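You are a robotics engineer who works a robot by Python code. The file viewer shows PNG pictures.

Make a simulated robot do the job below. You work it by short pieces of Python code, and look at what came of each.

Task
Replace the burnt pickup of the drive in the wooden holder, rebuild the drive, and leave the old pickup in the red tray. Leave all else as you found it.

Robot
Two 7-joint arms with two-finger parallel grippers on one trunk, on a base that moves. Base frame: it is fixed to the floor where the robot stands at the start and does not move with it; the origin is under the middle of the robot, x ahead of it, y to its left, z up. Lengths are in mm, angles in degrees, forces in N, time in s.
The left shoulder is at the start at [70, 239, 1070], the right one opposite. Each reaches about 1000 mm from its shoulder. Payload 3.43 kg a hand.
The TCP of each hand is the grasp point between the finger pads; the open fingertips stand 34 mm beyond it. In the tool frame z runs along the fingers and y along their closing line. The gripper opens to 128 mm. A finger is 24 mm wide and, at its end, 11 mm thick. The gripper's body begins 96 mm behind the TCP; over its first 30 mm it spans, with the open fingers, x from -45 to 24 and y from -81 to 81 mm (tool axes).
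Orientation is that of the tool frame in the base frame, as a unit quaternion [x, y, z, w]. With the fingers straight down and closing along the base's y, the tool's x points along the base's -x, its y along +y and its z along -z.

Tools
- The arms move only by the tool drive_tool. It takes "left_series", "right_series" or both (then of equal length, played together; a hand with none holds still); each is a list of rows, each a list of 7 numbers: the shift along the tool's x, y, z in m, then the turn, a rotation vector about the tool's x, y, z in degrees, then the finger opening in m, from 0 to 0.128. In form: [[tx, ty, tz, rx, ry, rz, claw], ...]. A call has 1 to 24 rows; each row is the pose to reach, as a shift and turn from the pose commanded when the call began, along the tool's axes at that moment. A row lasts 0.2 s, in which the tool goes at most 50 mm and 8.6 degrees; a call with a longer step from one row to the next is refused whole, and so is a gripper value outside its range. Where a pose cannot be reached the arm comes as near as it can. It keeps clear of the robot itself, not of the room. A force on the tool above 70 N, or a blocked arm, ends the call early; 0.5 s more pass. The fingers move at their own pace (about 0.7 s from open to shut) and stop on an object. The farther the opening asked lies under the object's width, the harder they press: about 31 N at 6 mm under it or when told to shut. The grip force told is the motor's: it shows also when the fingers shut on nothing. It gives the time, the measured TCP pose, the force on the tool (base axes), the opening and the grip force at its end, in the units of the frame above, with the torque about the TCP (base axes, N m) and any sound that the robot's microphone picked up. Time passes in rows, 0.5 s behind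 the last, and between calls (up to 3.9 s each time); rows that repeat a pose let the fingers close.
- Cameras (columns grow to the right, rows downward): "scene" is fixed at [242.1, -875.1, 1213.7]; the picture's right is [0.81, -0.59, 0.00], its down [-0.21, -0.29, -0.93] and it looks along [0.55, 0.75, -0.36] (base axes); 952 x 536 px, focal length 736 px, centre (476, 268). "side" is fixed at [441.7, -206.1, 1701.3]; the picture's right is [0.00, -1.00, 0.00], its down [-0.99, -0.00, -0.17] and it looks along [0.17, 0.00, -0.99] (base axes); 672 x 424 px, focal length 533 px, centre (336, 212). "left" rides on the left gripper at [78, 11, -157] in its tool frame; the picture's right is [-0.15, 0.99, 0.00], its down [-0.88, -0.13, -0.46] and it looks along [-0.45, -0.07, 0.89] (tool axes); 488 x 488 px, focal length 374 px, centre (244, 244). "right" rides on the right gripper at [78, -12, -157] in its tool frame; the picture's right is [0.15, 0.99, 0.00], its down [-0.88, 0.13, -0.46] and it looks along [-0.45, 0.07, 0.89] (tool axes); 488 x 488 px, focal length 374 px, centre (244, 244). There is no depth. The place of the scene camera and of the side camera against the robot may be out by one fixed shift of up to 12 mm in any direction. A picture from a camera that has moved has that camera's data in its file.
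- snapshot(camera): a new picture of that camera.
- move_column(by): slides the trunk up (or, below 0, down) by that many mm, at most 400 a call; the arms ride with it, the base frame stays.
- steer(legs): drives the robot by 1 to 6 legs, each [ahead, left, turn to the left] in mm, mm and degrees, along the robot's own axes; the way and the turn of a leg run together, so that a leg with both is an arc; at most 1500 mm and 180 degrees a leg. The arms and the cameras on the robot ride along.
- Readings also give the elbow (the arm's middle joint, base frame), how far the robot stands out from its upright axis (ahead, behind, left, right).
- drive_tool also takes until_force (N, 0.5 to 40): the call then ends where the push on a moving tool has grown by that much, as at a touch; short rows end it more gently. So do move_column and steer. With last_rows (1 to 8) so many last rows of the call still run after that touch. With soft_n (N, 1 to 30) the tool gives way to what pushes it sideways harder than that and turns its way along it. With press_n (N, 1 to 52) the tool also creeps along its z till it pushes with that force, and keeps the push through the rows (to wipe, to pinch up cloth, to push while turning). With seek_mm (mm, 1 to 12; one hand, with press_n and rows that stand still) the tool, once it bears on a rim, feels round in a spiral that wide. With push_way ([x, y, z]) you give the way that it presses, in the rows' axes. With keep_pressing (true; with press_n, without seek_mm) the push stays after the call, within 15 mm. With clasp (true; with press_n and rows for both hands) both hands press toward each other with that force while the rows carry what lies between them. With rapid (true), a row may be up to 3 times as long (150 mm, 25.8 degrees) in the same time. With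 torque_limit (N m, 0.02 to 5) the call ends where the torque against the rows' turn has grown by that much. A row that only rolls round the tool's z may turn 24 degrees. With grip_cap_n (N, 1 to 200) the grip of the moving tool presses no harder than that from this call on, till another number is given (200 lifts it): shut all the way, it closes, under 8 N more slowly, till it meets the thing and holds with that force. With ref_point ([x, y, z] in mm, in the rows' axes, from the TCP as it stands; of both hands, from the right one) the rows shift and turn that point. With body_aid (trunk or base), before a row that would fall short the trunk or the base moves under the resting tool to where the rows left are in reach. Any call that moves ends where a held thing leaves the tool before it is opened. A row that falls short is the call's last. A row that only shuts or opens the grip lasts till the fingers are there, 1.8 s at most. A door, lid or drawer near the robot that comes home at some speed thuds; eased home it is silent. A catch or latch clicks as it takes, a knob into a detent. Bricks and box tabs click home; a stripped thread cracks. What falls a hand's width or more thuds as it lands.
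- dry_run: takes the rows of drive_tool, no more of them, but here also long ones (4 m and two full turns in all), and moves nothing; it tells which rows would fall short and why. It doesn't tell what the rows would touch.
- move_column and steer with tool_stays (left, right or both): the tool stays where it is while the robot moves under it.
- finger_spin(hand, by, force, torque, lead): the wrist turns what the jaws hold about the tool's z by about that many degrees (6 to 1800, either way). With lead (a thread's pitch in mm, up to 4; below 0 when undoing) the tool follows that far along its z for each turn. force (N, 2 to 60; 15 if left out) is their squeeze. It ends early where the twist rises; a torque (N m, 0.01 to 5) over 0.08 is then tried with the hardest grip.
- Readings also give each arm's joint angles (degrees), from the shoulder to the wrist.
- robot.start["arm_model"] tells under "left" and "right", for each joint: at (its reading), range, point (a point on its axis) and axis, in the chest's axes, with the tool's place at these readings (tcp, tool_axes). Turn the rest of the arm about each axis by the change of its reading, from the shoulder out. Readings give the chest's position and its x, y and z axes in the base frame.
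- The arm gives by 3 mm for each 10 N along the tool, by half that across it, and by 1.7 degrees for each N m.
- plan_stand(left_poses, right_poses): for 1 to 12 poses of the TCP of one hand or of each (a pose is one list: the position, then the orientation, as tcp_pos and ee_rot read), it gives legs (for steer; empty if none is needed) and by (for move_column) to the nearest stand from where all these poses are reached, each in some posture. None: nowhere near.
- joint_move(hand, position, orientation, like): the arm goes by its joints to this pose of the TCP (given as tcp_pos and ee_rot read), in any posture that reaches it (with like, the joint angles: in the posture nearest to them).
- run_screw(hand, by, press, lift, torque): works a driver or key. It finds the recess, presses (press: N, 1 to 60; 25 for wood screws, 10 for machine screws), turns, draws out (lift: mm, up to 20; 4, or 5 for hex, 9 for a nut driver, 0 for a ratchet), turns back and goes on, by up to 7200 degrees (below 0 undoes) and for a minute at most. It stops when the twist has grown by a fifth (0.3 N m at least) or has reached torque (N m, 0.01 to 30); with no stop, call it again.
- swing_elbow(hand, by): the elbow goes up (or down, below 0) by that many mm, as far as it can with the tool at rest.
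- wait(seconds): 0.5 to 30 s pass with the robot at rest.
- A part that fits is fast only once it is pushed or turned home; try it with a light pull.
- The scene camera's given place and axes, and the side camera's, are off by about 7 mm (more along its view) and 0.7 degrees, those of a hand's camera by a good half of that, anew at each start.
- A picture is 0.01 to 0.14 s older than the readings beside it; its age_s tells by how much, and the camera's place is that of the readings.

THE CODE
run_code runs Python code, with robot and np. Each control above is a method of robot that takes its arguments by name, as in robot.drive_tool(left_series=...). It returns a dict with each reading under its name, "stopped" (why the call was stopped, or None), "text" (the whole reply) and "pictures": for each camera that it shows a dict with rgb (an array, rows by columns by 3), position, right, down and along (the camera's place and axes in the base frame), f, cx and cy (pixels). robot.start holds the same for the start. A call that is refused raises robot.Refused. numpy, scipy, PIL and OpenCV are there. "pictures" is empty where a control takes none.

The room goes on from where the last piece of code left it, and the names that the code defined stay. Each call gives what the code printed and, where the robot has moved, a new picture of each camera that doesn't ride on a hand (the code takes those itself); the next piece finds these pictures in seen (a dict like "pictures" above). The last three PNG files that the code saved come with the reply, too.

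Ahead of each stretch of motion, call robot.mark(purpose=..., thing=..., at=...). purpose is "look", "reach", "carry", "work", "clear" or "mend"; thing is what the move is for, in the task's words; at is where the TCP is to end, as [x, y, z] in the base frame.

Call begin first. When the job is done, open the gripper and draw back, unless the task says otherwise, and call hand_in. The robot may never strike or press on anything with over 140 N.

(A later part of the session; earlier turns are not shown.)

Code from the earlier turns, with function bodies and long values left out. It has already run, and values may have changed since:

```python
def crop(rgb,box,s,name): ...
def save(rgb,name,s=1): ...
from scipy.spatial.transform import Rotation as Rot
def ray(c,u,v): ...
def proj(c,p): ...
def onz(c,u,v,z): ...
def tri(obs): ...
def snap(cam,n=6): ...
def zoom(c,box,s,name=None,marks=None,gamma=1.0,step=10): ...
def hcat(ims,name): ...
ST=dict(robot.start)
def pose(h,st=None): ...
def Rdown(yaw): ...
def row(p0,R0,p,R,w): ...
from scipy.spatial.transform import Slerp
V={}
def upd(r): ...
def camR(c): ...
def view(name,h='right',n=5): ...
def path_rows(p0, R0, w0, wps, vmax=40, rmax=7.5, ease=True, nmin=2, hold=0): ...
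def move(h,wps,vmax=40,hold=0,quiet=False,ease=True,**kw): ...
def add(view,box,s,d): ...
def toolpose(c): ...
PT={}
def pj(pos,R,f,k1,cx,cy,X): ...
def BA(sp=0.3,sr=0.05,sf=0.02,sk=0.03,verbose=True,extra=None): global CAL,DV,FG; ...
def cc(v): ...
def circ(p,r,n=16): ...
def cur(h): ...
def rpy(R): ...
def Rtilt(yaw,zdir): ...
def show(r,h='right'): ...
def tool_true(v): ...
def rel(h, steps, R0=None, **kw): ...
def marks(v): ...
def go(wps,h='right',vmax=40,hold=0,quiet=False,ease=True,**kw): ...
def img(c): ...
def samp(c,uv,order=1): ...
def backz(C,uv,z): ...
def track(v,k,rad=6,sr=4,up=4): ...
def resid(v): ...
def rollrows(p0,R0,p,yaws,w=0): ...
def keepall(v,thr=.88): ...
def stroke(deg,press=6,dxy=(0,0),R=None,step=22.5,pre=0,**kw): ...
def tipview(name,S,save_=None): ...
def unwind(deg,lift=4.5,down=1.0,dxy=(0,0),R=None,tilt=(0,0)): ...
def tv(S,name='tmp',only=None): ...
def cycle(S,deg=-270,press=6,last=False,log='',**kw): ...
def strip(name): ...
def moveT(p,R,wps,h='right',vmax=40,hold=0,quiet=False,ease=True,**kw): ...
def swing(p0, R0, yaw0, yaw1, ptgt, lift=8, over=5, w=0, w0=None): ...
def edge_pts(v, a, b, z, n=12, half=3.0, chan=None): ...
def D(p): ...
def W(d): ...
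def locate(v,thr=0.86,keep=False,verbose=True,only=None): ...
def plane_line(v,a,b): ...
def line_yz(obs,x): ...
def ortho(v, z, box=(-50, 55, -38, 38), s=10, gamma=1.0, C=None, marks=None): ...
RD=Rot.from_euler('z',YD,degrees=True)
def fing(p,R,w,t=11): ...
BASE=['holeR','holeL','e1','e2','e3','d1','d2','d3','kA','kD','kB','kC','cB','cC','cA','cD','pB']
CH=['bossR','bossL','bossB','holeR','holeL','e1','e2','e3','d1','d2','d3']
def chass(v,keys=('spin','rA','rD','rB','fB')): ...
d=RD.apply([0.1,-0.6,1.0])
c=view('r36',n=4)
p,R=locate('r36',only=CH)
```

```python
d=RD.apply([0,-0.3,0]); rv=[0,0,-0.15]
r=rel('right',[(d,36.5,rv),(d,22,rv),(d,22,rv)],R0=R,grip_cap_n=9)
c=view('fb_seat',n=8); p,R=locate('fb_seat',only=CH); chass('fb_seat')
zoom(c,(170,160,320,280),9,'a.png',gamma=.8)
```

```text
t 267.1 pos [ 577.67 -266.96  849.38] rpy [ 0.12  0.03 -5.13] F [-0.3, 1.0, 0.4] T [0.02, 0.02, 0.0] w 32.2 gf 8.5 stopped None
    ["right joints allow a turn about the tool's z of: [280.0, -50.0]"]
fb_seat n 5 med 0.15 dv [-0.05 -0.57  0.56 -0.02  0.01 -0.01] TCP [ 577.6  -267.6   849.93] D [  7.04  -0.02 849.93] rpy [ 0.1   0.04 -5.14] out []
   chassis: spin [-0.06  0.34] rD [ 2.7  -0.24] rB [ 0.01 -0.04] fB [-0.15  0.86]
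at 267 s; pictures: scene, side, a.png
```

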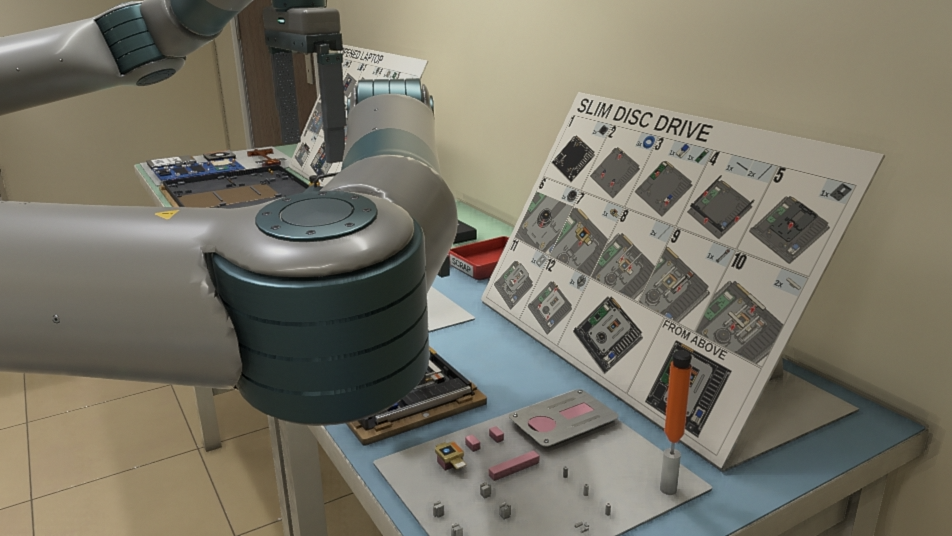

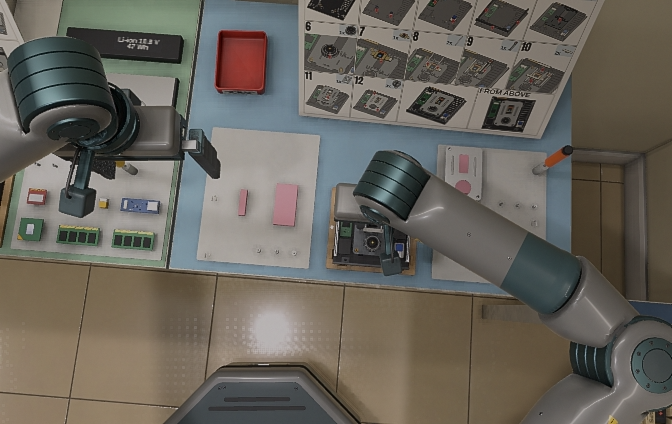

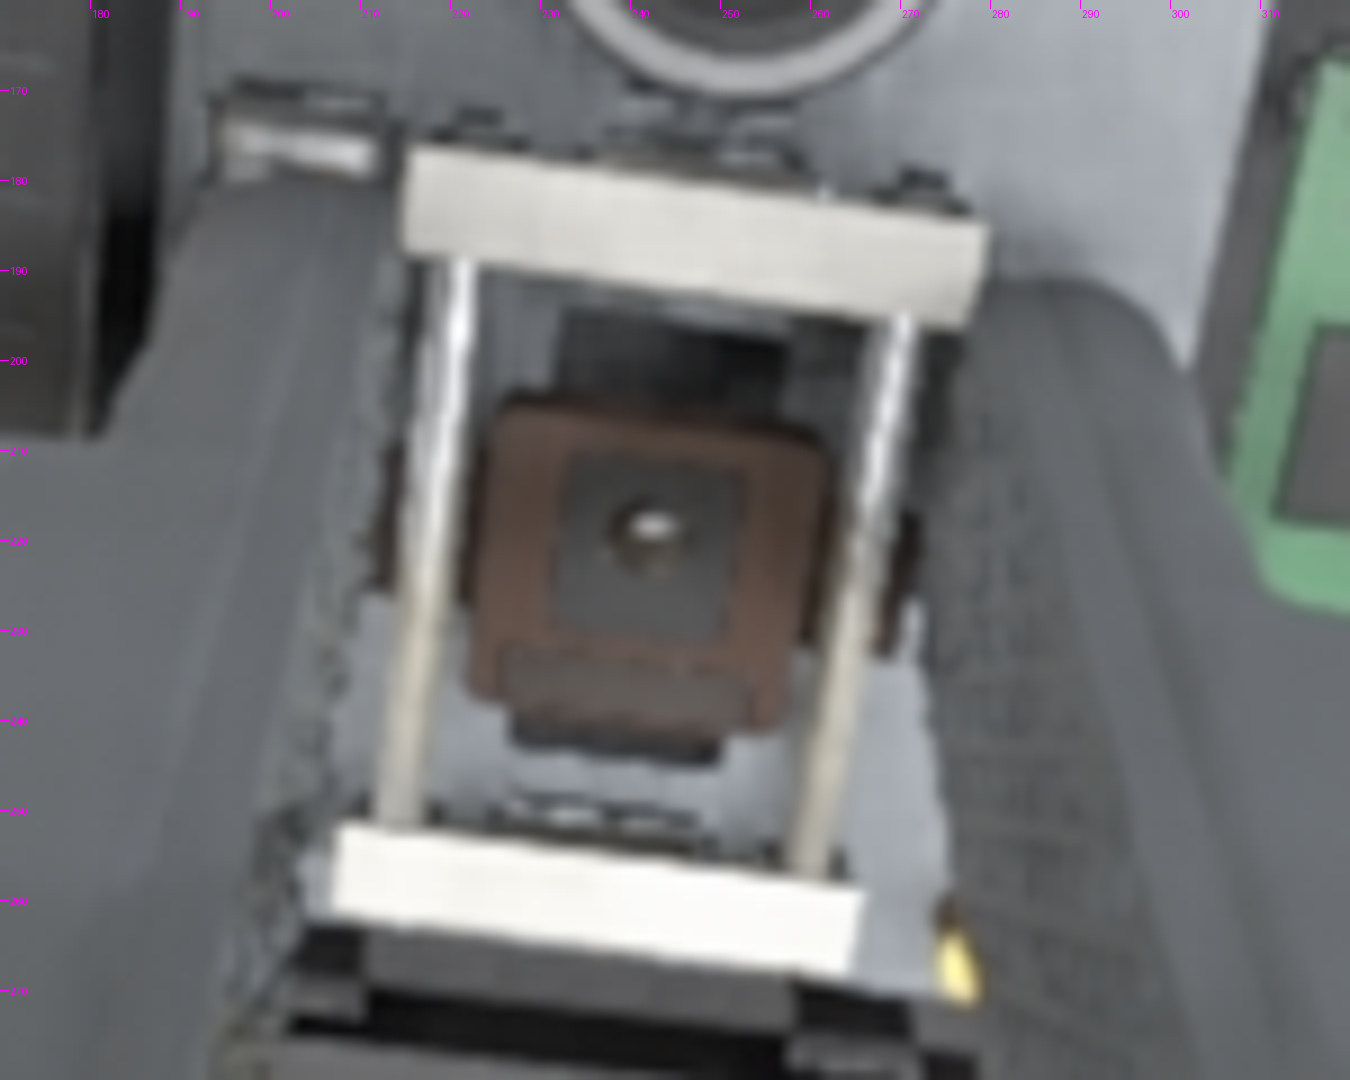

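```python
robot.mark(purpose='carry',thing='front rod clamp bar to its foam pad',at=[583,-400,848])
r=rel('right',[([0,0,z],22) for z in(0.7,1.6,2.8,4,4.5,4.5)],R0=R)
c=view('r37',n=5); p,R=locate('r37',only=CH); chass('r37')
zoom(c,(170,160,320,280),9,'a.png',gamma=.8)
```

```text
t 268.5 pos [ 575.61 -267.58  853.99] rpy [-0.01  0.16 -5.13] F [0.2, -0.5, -0.5] T [-0.02, -0.01, -0.01] w 32.2 gf 8.6 stopped None
    ["right joints allow a turn about the tool's z of: [280.0, -50.0]"]
r37 n 5 med 0.14 dv [ 1.33  0.06  0.2  -0.   -0.02 -0.01] TCP [ 576.99 -267.54  854.22] D [  6.43  -0.02 854.22] rpy [-0.01  0.14 -5.14] out []
   chassis: spin [-0.36  0.2 ] rB [0.53 3.68] fB [0.37 2.14]
at 269 s; pictures: scene, side, a.png
```

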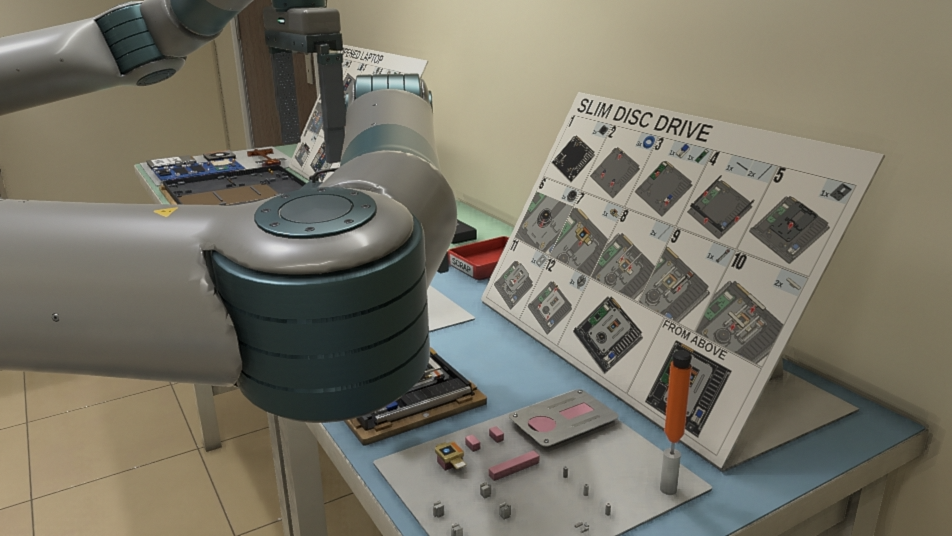

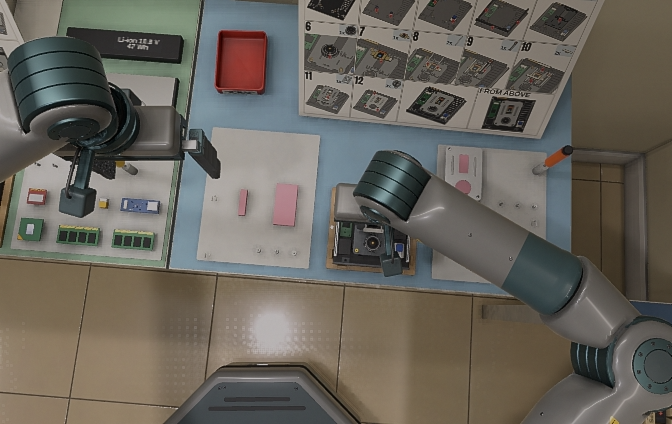

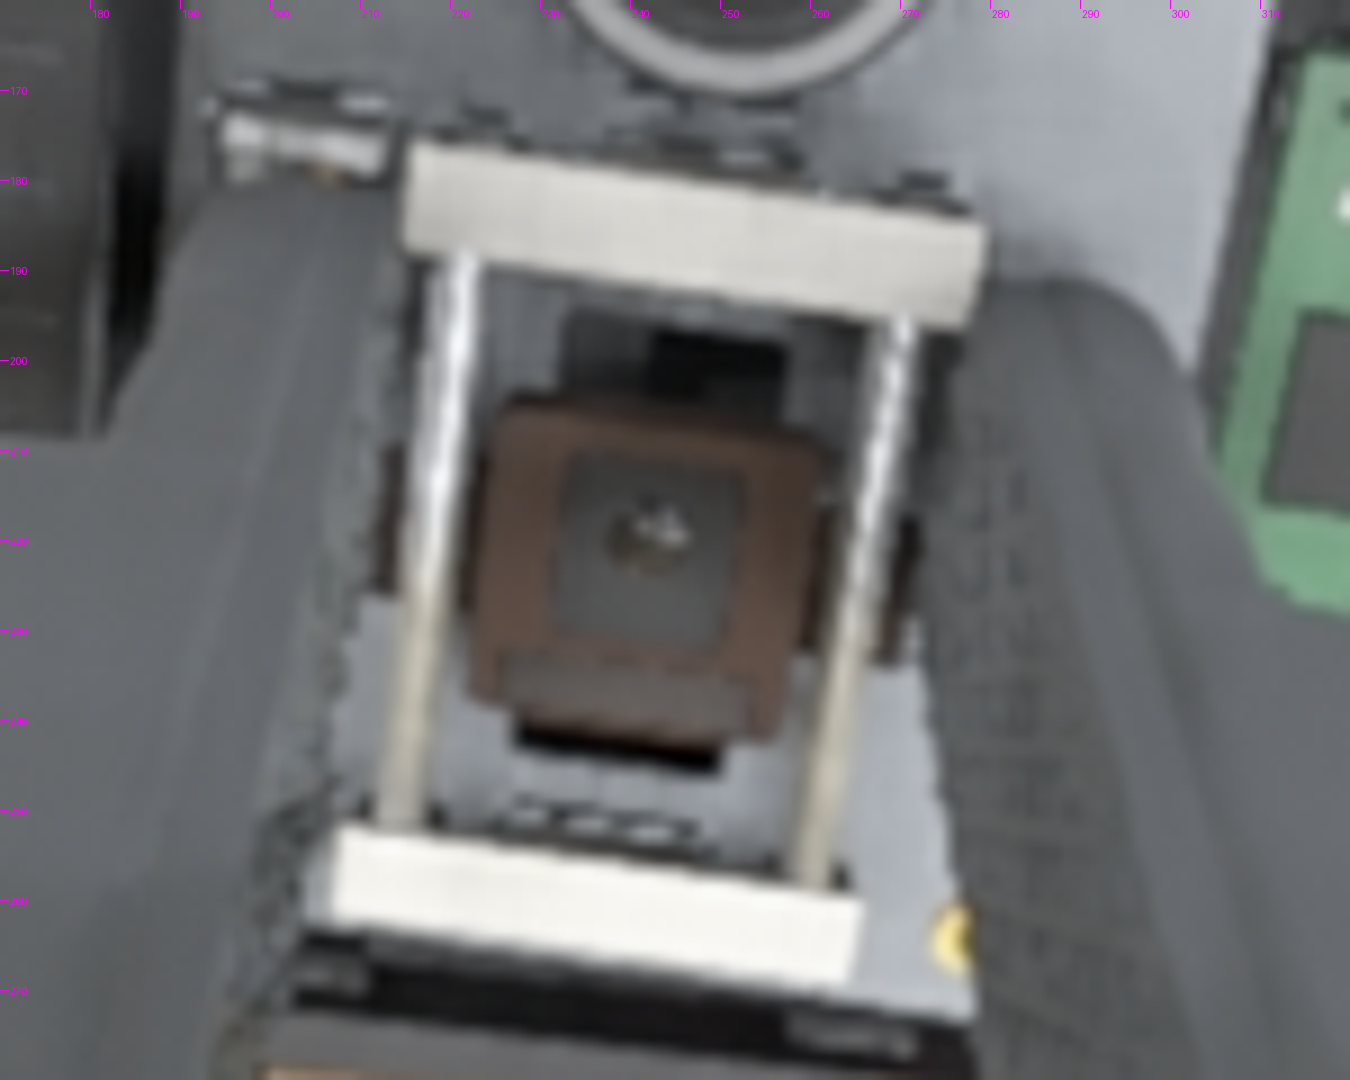

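```python
hcat([zoom(V[v],(165,85,335,290),4.5,gamma=.7) for v in('fb_seat','r37')],'b.png')
robot.mark(purpose='mend',thing='chassis back down on its dampers',at=W([7,0,850]).tolist())
d=RD.apply([0.4,0,0])
r=rel('right',[(d*min(1,z/3)+[0,0,-z],22) for z in(0.8,1.7,2.6,3.4,4.0,4.3,4.3)],R0=R)
c=view('r38',n=5); p,R=locate('r38',only=CH); chass('r38')
hcat([zoom(V[v],(165,85,335,290),4.5,gamma=.7) for v in('fb_seat','r38')],'a.png')
```

```text
t 269.7 pos [ 578.06 -267.93  853.99] rpy [ 0.25  0.27 -5.13] F [0.4, 0.0, 0.3] T [-0.01, 0.04, -0.04] w 21.4 gf 0.0 stopped stopped in row 4 (right hand): the held thing left the tool; the commanded pose is now the measured one
    ["right joints allow a turn about the tool's z of: [280.0, -50.0]", 'stopped in row 4 (right hand): the held thing left the tool; the commanded pose is now the measured one']
r38 n 6 med 0.17 dv [ 0.19  0.03 -1.43 -0.01  0.02 -0.02] TCP [ 578.21 -267.96  852.53] D [  7.67  -0.33 852.53] rpy [ 0.24  0.29 -5.15] out []
   chassis: spin [-0.71  0.3 ] rB [-0.55 -0.19]
at 270 s; pictures: scene, side, b.png, a.png
```

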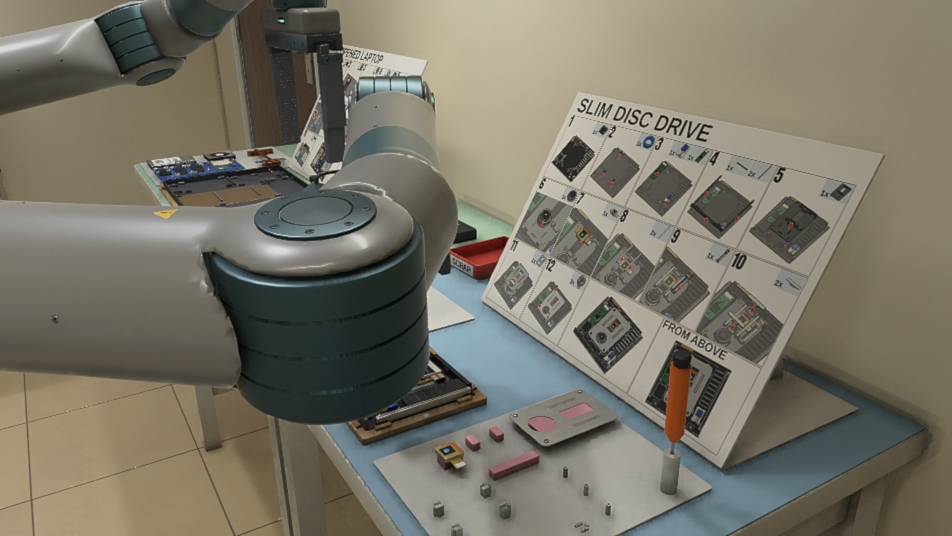

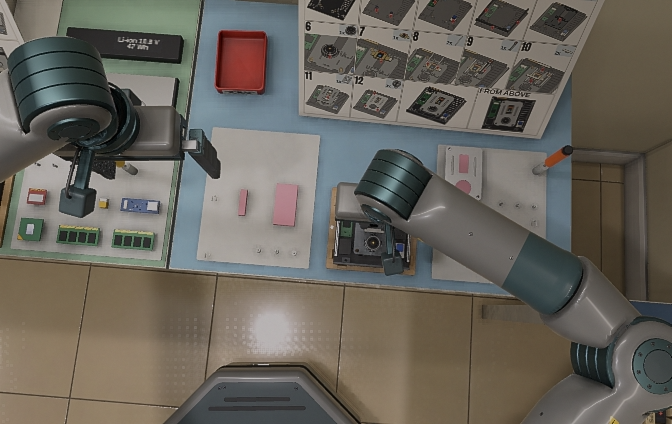

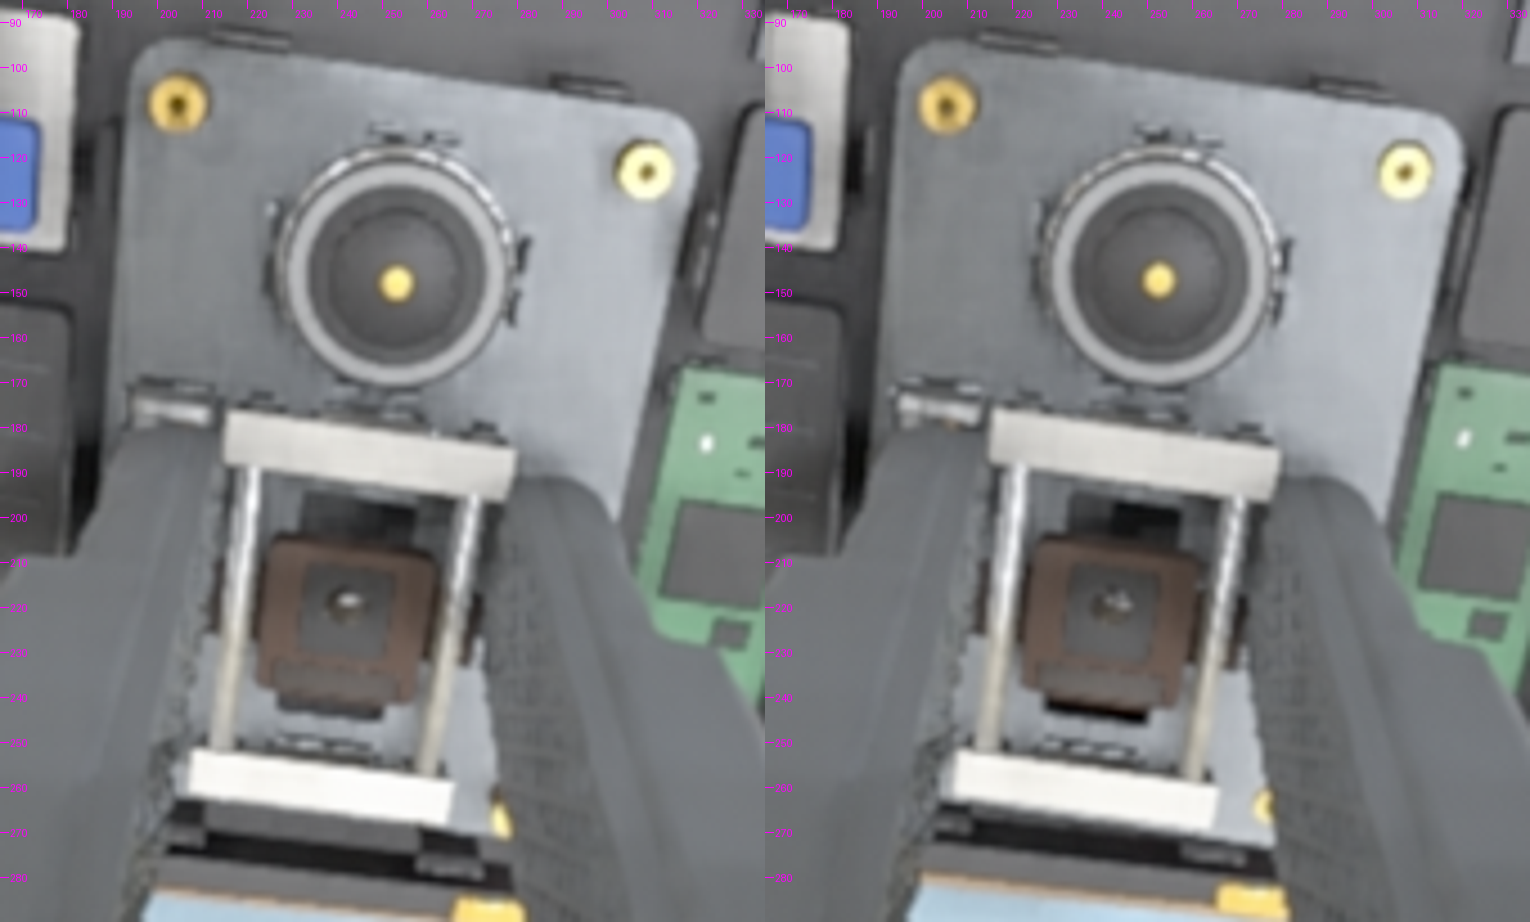

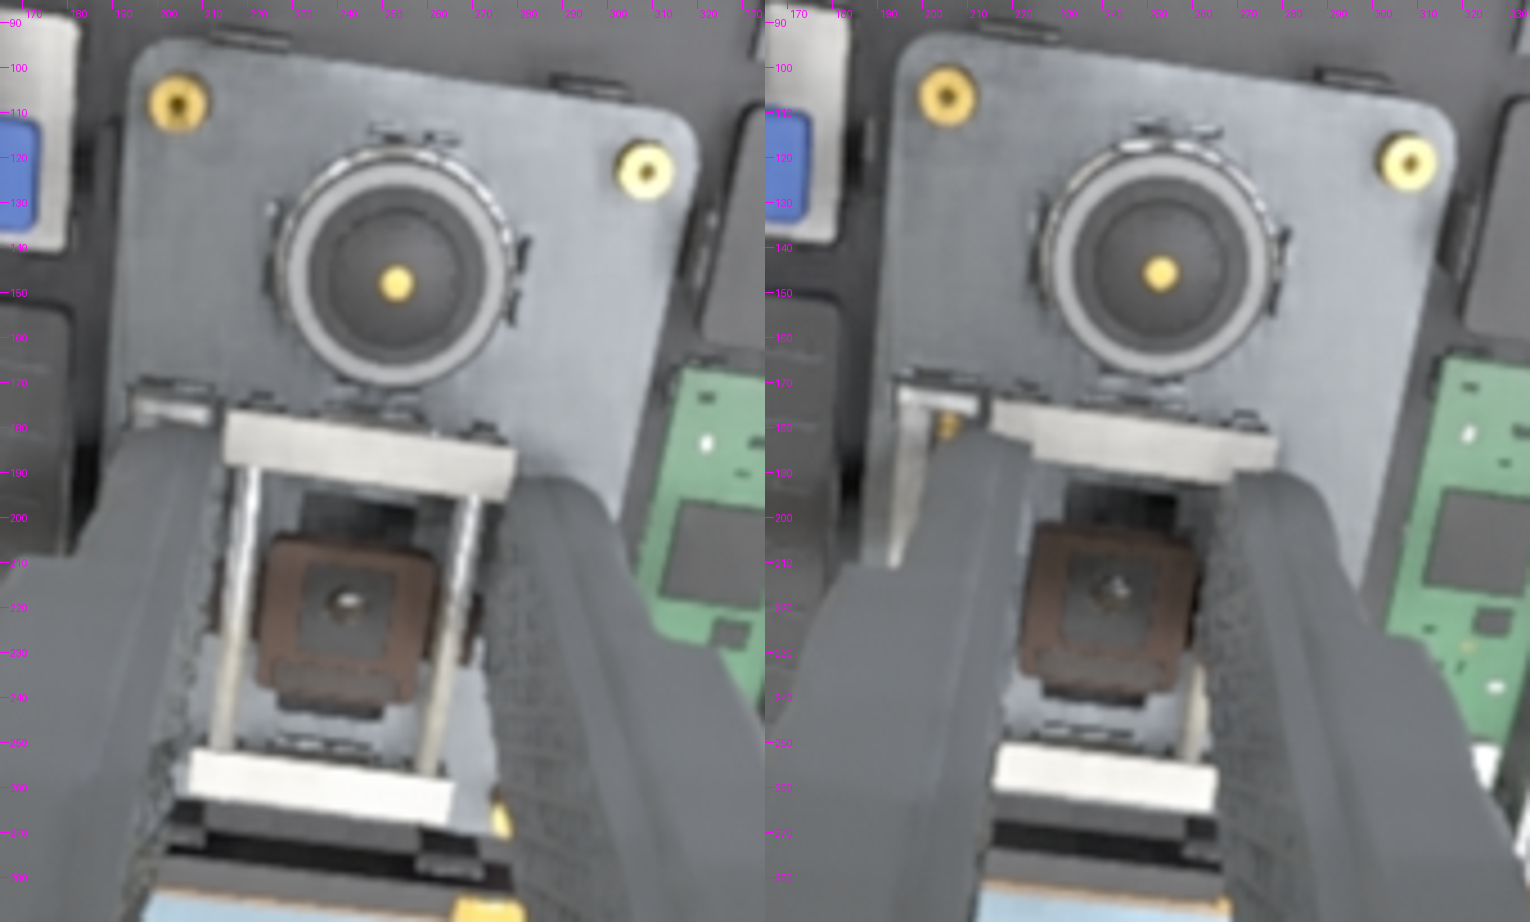

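```python
print('yellow driver',tri([(cc('scene'),314,178),(cc('l0'),355.5,168)])[0],onz(cc('side'),132,170,801),onz(cc('l0'),355.5,167,801))
b=onz(cc('l0'),355.5,167,801); print([ (z,proj(cc('scene'),[b[0],b[1],z])) for z in(900,930,960)])
el=np.radians(30)
Ml=np.array([[0,np.sin(el),-np.cos(el)],[1,0,0],[0,-np.cos(el),-np.sin(el)]]).T
RL=RD*Rot.from_matrix(Ml)
CONT=np.array([12,25,34.])
def left_tcp(contactD): return W(contactD)-RL.apply(CONT)
pl,Rl=cur('left'); print(pl,left_tcp([-28,17.5,811.5]),np.degrees((Rl.inv()*RL).magnitude()))
hov=left_tcp([-28,30,835])
mid=np.array([545,-110,945.])
Rm=Slerp([0,1],Rot.concatenate([Rl,RL]))(0.7)
rowsL=path_rows(pl,Rl,128,[(mid,Rm,80),(hov,RL,50,25)],hold=1); print(len(rowsL))
print(robot.dry_run(left_series=rowsL)['text'])
print(robot.dry_run(left_series=rowsL+[row(pl,Rl,left_tcp([-28,17.5,808]),RL,50)])['text'])
```

```text
yellow driver [638.05  98.21 937.98] [674.82 146.88 801.  ] [667.56 137.78 801.  ]
[(900, array([314.76, 196.56])), (930, array([312.9 , 177.07])), (960, array([311.  , 157.16]))]
[ 622.53   25.79 1031.01] [ 521.22 -221.73  838.89] 108.44380739758142
18
every row is in reach
every row is in reach
at 270 s; pictures: scene, side
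```

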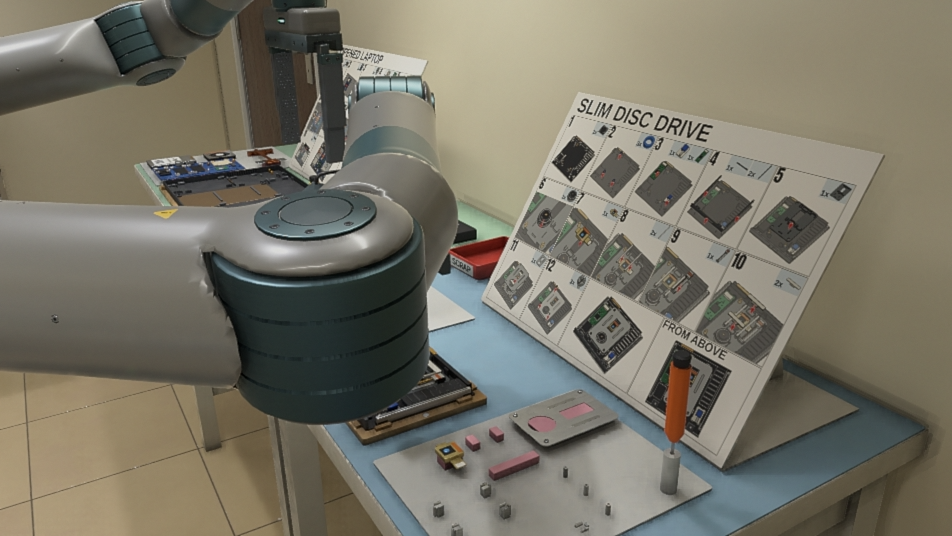

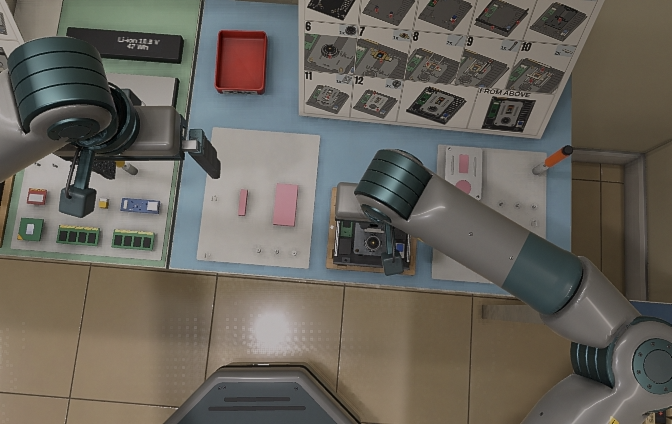

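```python
robot.mark(purpose='reach',thing='chassis, to hold it down',at=left_tcp([-28,17.5,811.5]).tolist())
mid=np.array([535,-135,915.])
Rm=Slerp([0,1],Rot.concatenate([Rl,RL]))(0.8)
r=moveT(pl,Rl,[(mid,Rm,66)],h='left')
print(ST['left_joint angles'],ST['left_elbow'],ST['chest position'])
c=view('l1','left',n=8); save(c['rgb'],'a.png',2.5)
```

```text
t 274.0 pos [ 533.74 -138.05  917.  ] rpy [-12.63 -49.11 -67.04] F [0.4, 0.8, 0.0] T [0.02, 0.02, 0.0] w 66.1 gf 0.0 stopped None
    ["left joints allow a turn about the tool's z of: [190.0, -180.0]"]
[73.0, 20.6, -68.2, 113.3, 76.9, -60.0, 15.4] [466.1, 362.4, 958.8] [5.3, -1.6, 1065.0]
at 274 s; pictures: scene, side, a.png
```

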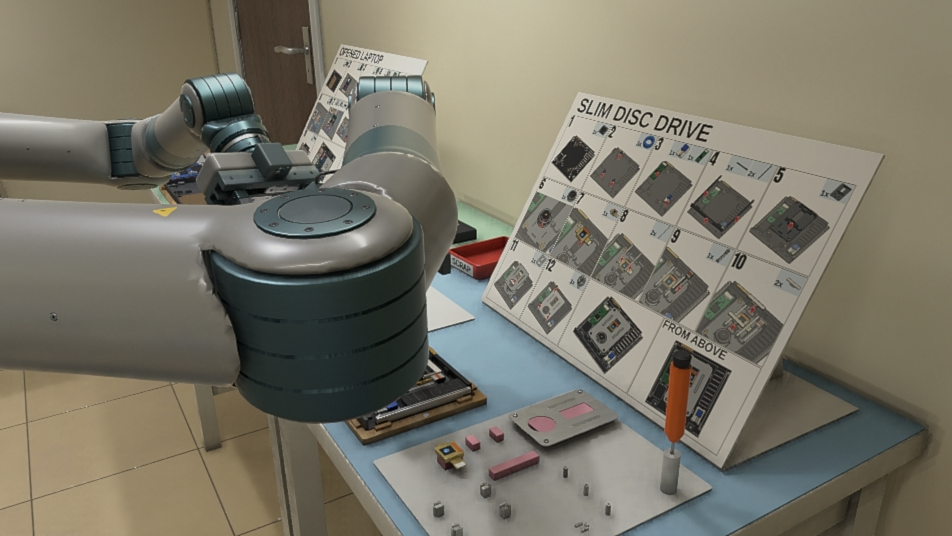

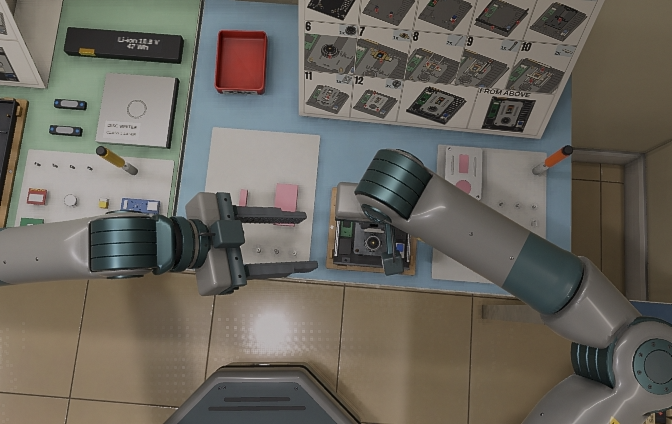

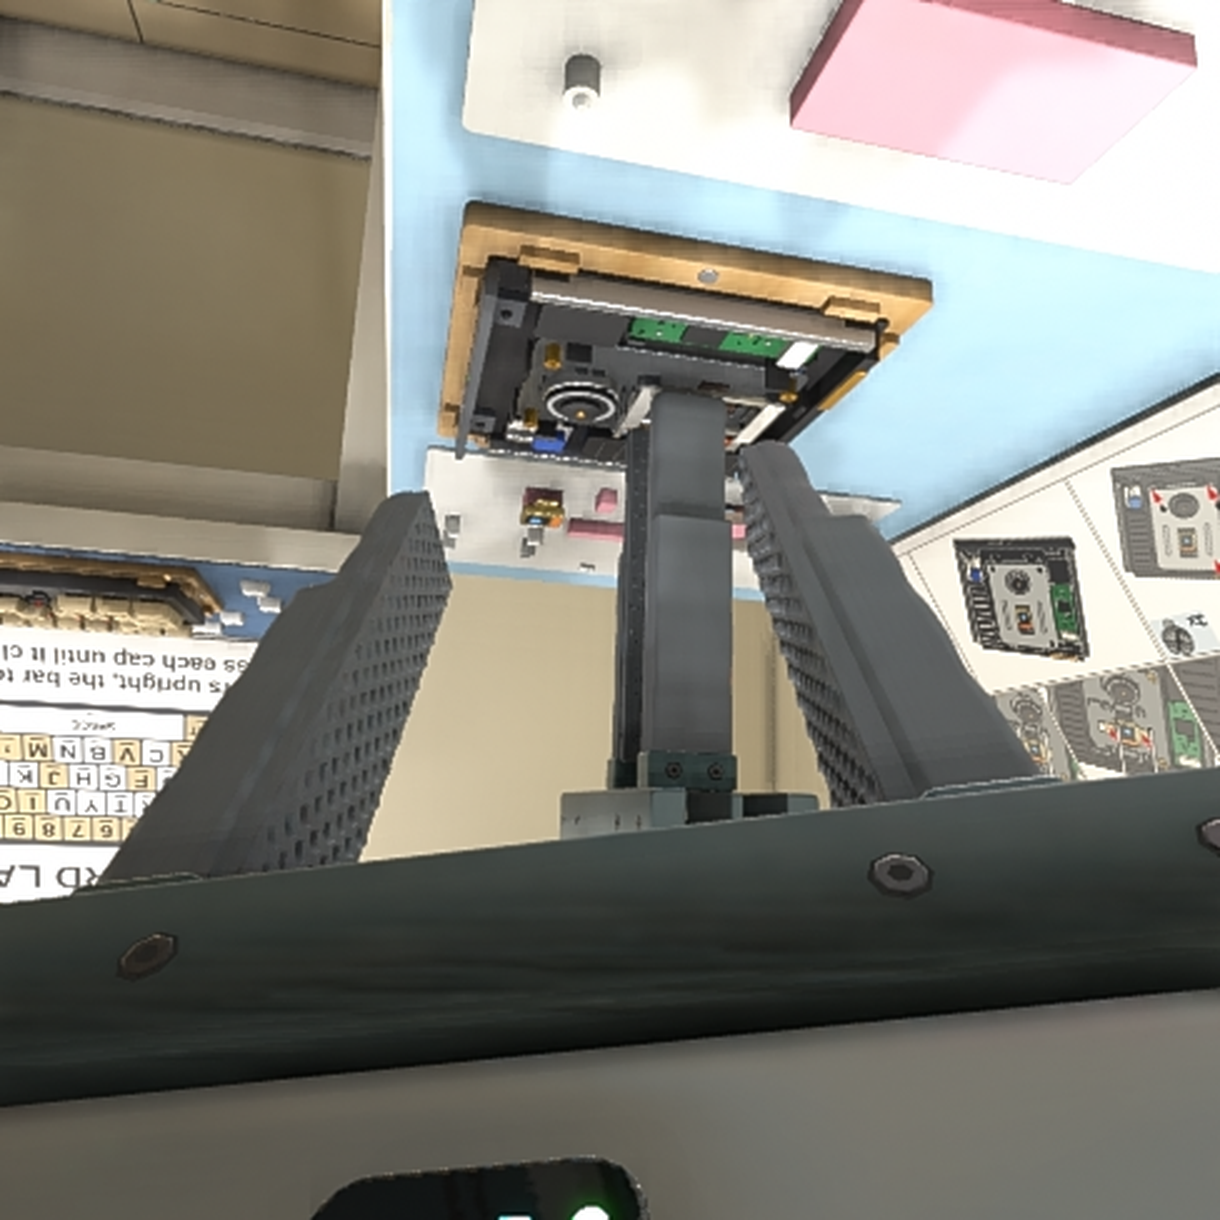

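```python
pl,Rl=cur('left')
hov=left_tcp([-28.5,20,824])
r=moveT(pl,Rl,[(hov+[0,14,12],RL,50,28),(hov,RL,50,7)],h='left',hold=1)
print(ST['left_joint angles'],ST['left_elbow'],ST['chest position'])
c=view('l2','left',n=8); save(c['rgb'][::-1,::-1],'a.png',2.5)
c=view('r39',n=5); p,R=locate('r39',only=CH); chass('r39')
pl,Rl=cur('left'); fl=[pl+Rl.apply([x,25+d,34]) for x in(-12,12) for d in(0,11)]; print([D(q) for q in fl])
zoom(c,(170,70,400,290),6,'b.png',gamma=.7,marks=[proj(cc('r39'),q) for q in fl])
```

```text
t 275.8 pos [ 522.04 -215.43  851.9 ] rpy [ -0.14 -60.06 -94.78] F [-0.3, 1.2, 0.3] T [-0.01, 0.0, 0.0] w 50.1 gf 0.0 stopped None
    ["left joints allow a turn about the tool's z of: [150.0, -200.0]"]
[64.3, 13.3, -71.3, 102.0, 83.3, -47.9, -18.0] [460.8, 307.9, 888.3] [3.6, -1.3, 1064.0]
r39 n 5 med 0.15 dv [ 0.13 -0.02 -1.14 -0.    0.   -0.02] TCP [ 578.27 -268.1   853.04] D [  7.74  -0.47 853.04] rpy [ 0.28  0.28 -5.16] out []
   chassis: spin [-0.72  0.39] rB [-0.5  -0.05]
[array([-27.77,  11.8 , 845.3 ]), array([-16.77,  11.79, 845.28]), array([-27.78,  23.78, 824.5 ]), array([-16.78,  23.77, 824.49])]
at 276 s; pictures: scene, side, a.png, b.png
```

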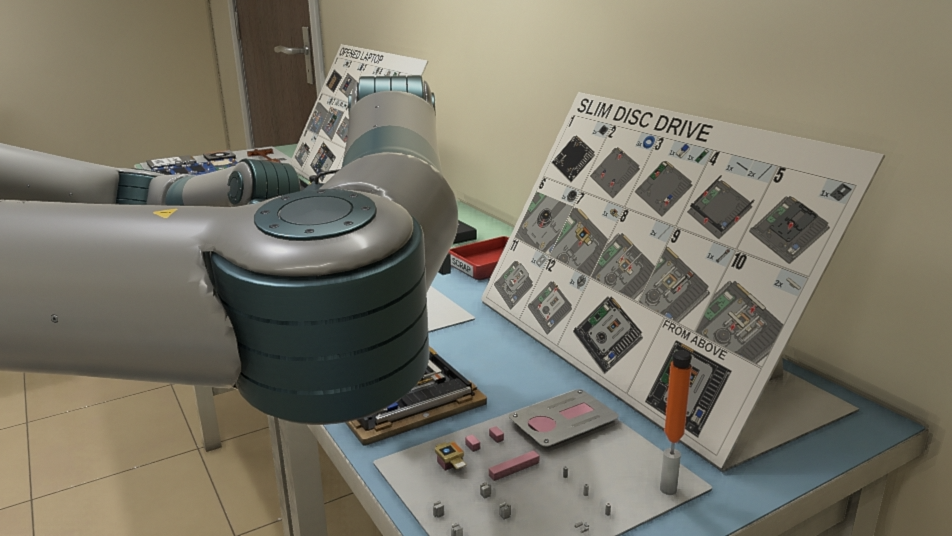

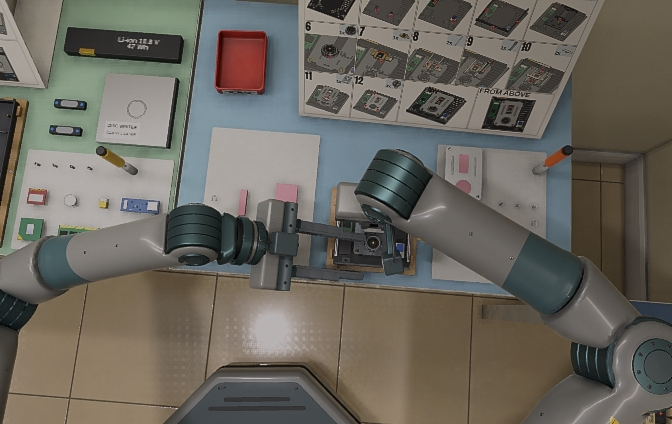

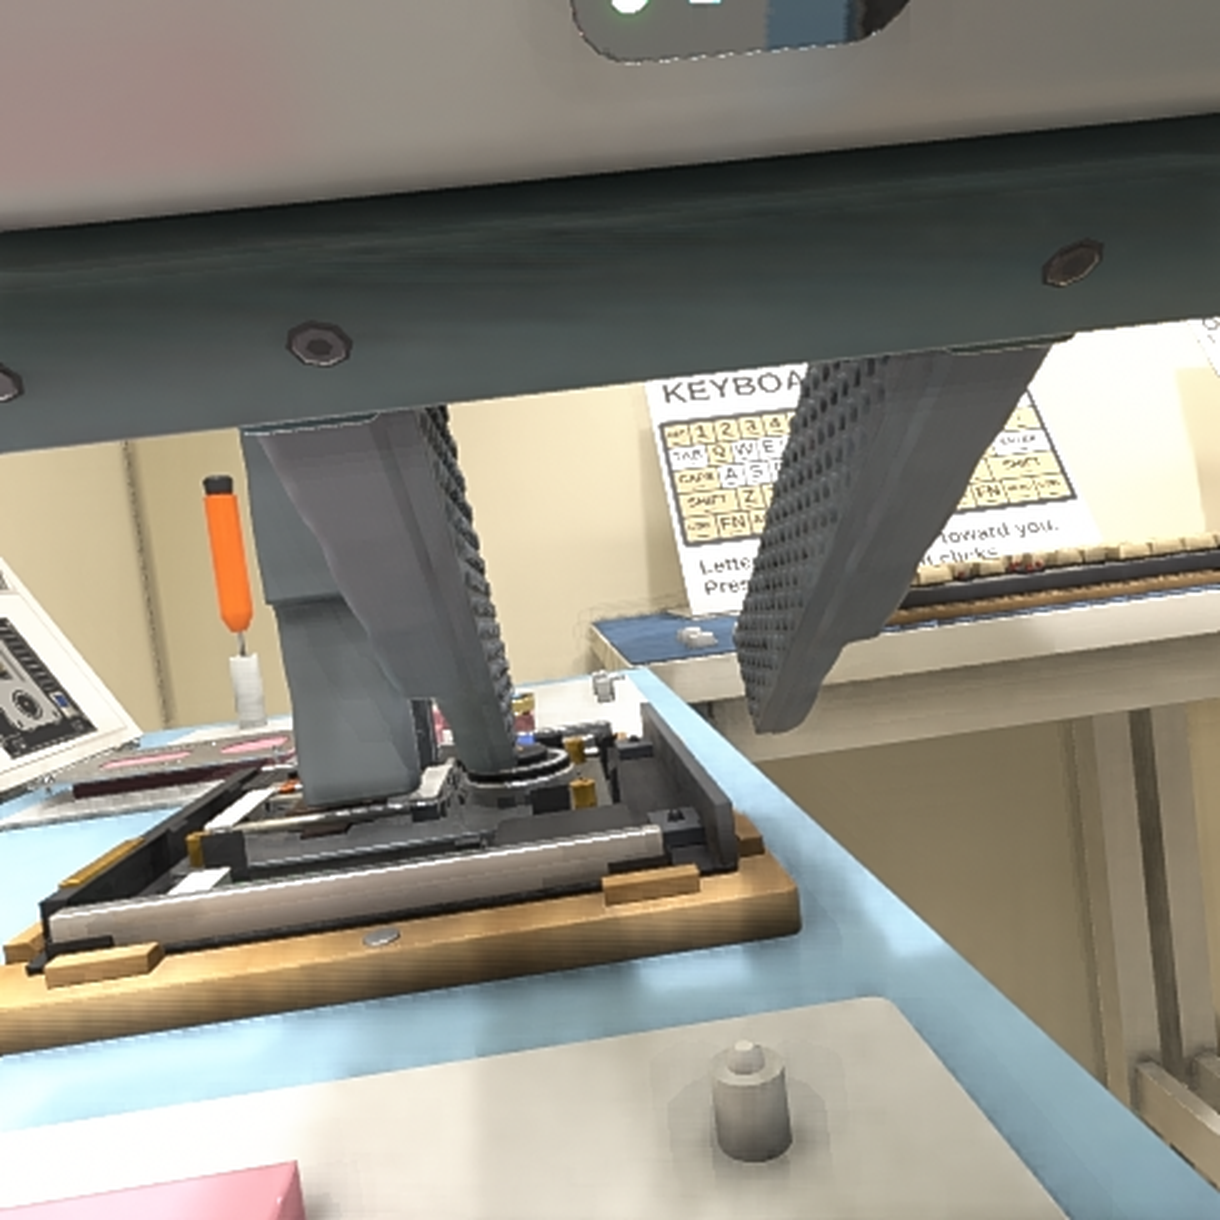

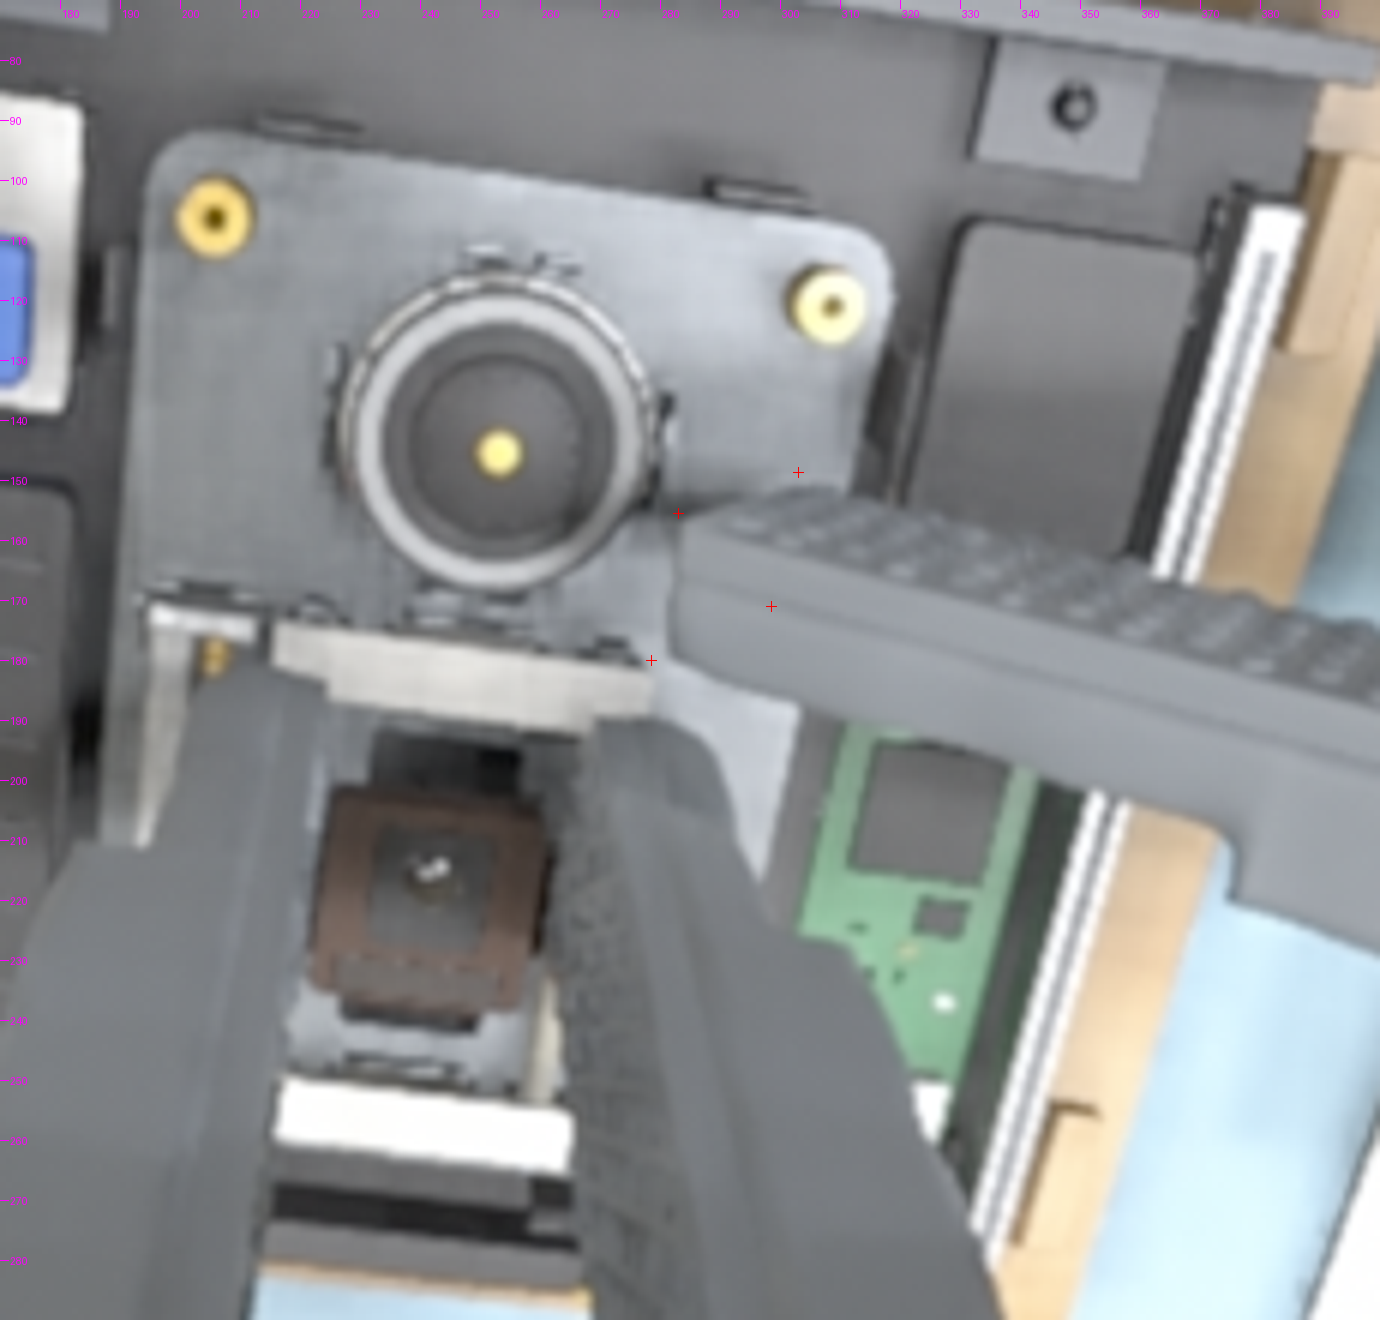

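```python
r=upd(robot.swing_elbow(hand='left',by=70)); show(r,'left'); print(ST['left_joint angles'],ST['left_elbow'])
c=view('r40',n=3); p,R=locate('r40',only=CH)
pl,Rl=cur('left'); e=D(pl+Rl.apply(CONT)); print(e)
tgt=left_tcp([-29.2,18.0,815])
r=moveT(pl,Rl,[(tgt+[0,1,4],RL,50,5),(tgt,RL,50,3)],h='left',hold=1,until_force=4)
c=view('l3','left',n=8); zoom(c['f32'][::-1,::-1],(60,250,310,400),5.5,'a.png',gamma=.7)
c=view('r41',n=5); p,R=locate('r41',only=CH); chass('r41')
pl,Rl=cur('left'); fl=[pl+Rl.apply([x,25+d,34]) for x in(-12,12) for d in(0,11)]; print([D(q) for q in fl],ST['left_elbow'])
zoom(c,(200,90,360,230),8,'b.png',gamma=.7,marks=[proj(cc('r41'),q) for q in fl])
```

```text
t 276.9 pos [ 521.48 -216.92  853.17] rpy [ -0.21 -60.08 -94.74] F [-1.1, 0.4, -0.4] T [0.02, -0.01, 0.0] w 50.1 gf 0.1 stopped None
[74.3, 15.3, -84.3, 102.0, 89.8, -35.6, -16.8] [477.4, 324.6, 954.5]
r40 n 5 med 0.14 dv [ 0.12 -0.06 -1.11 -0.01  0.01 -0.01] TCP [ 578.36 -268.04  853.17] D [  7.83  -0.4  853.17] rpy [ 0.28  0.28 -5.15] out []
[-28.23  22.23 825.77]
t 278.2 pos [ 520.21 -222.26  841.88] rpy [ -0.24 -60.18 -94.67] F [0.1, -1.0, 0.3] T [-0.04, 0.0, -0.01] w 50.1 gf 0.1 stopped None
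    ["left joints allow a turn about the tool's z of: [150.0, -190.0]"]
r41 n 5 med 0.14 dv [ 0.1  -0.04 -1.12 -0.    0.   -0.01] TCP [ 578.24 -268.1   853.06] D [  7.72  -0.47 853.06] rpy [ 0.29  0.28 -5.15] out []
   chassis: spin [-0.71  0.44] rB [-0.49  0.11]
[array([-29.01,   4.84, 835.34]), array([-18.01,   4.83, 835.32]), array([-29.04,  16.77, 814.52]), array([-18.04,  16.76, 814.49])] [477.2, 319.6, 947.9]
at 278 s; pictures: scene, side, a.png, b.png
```

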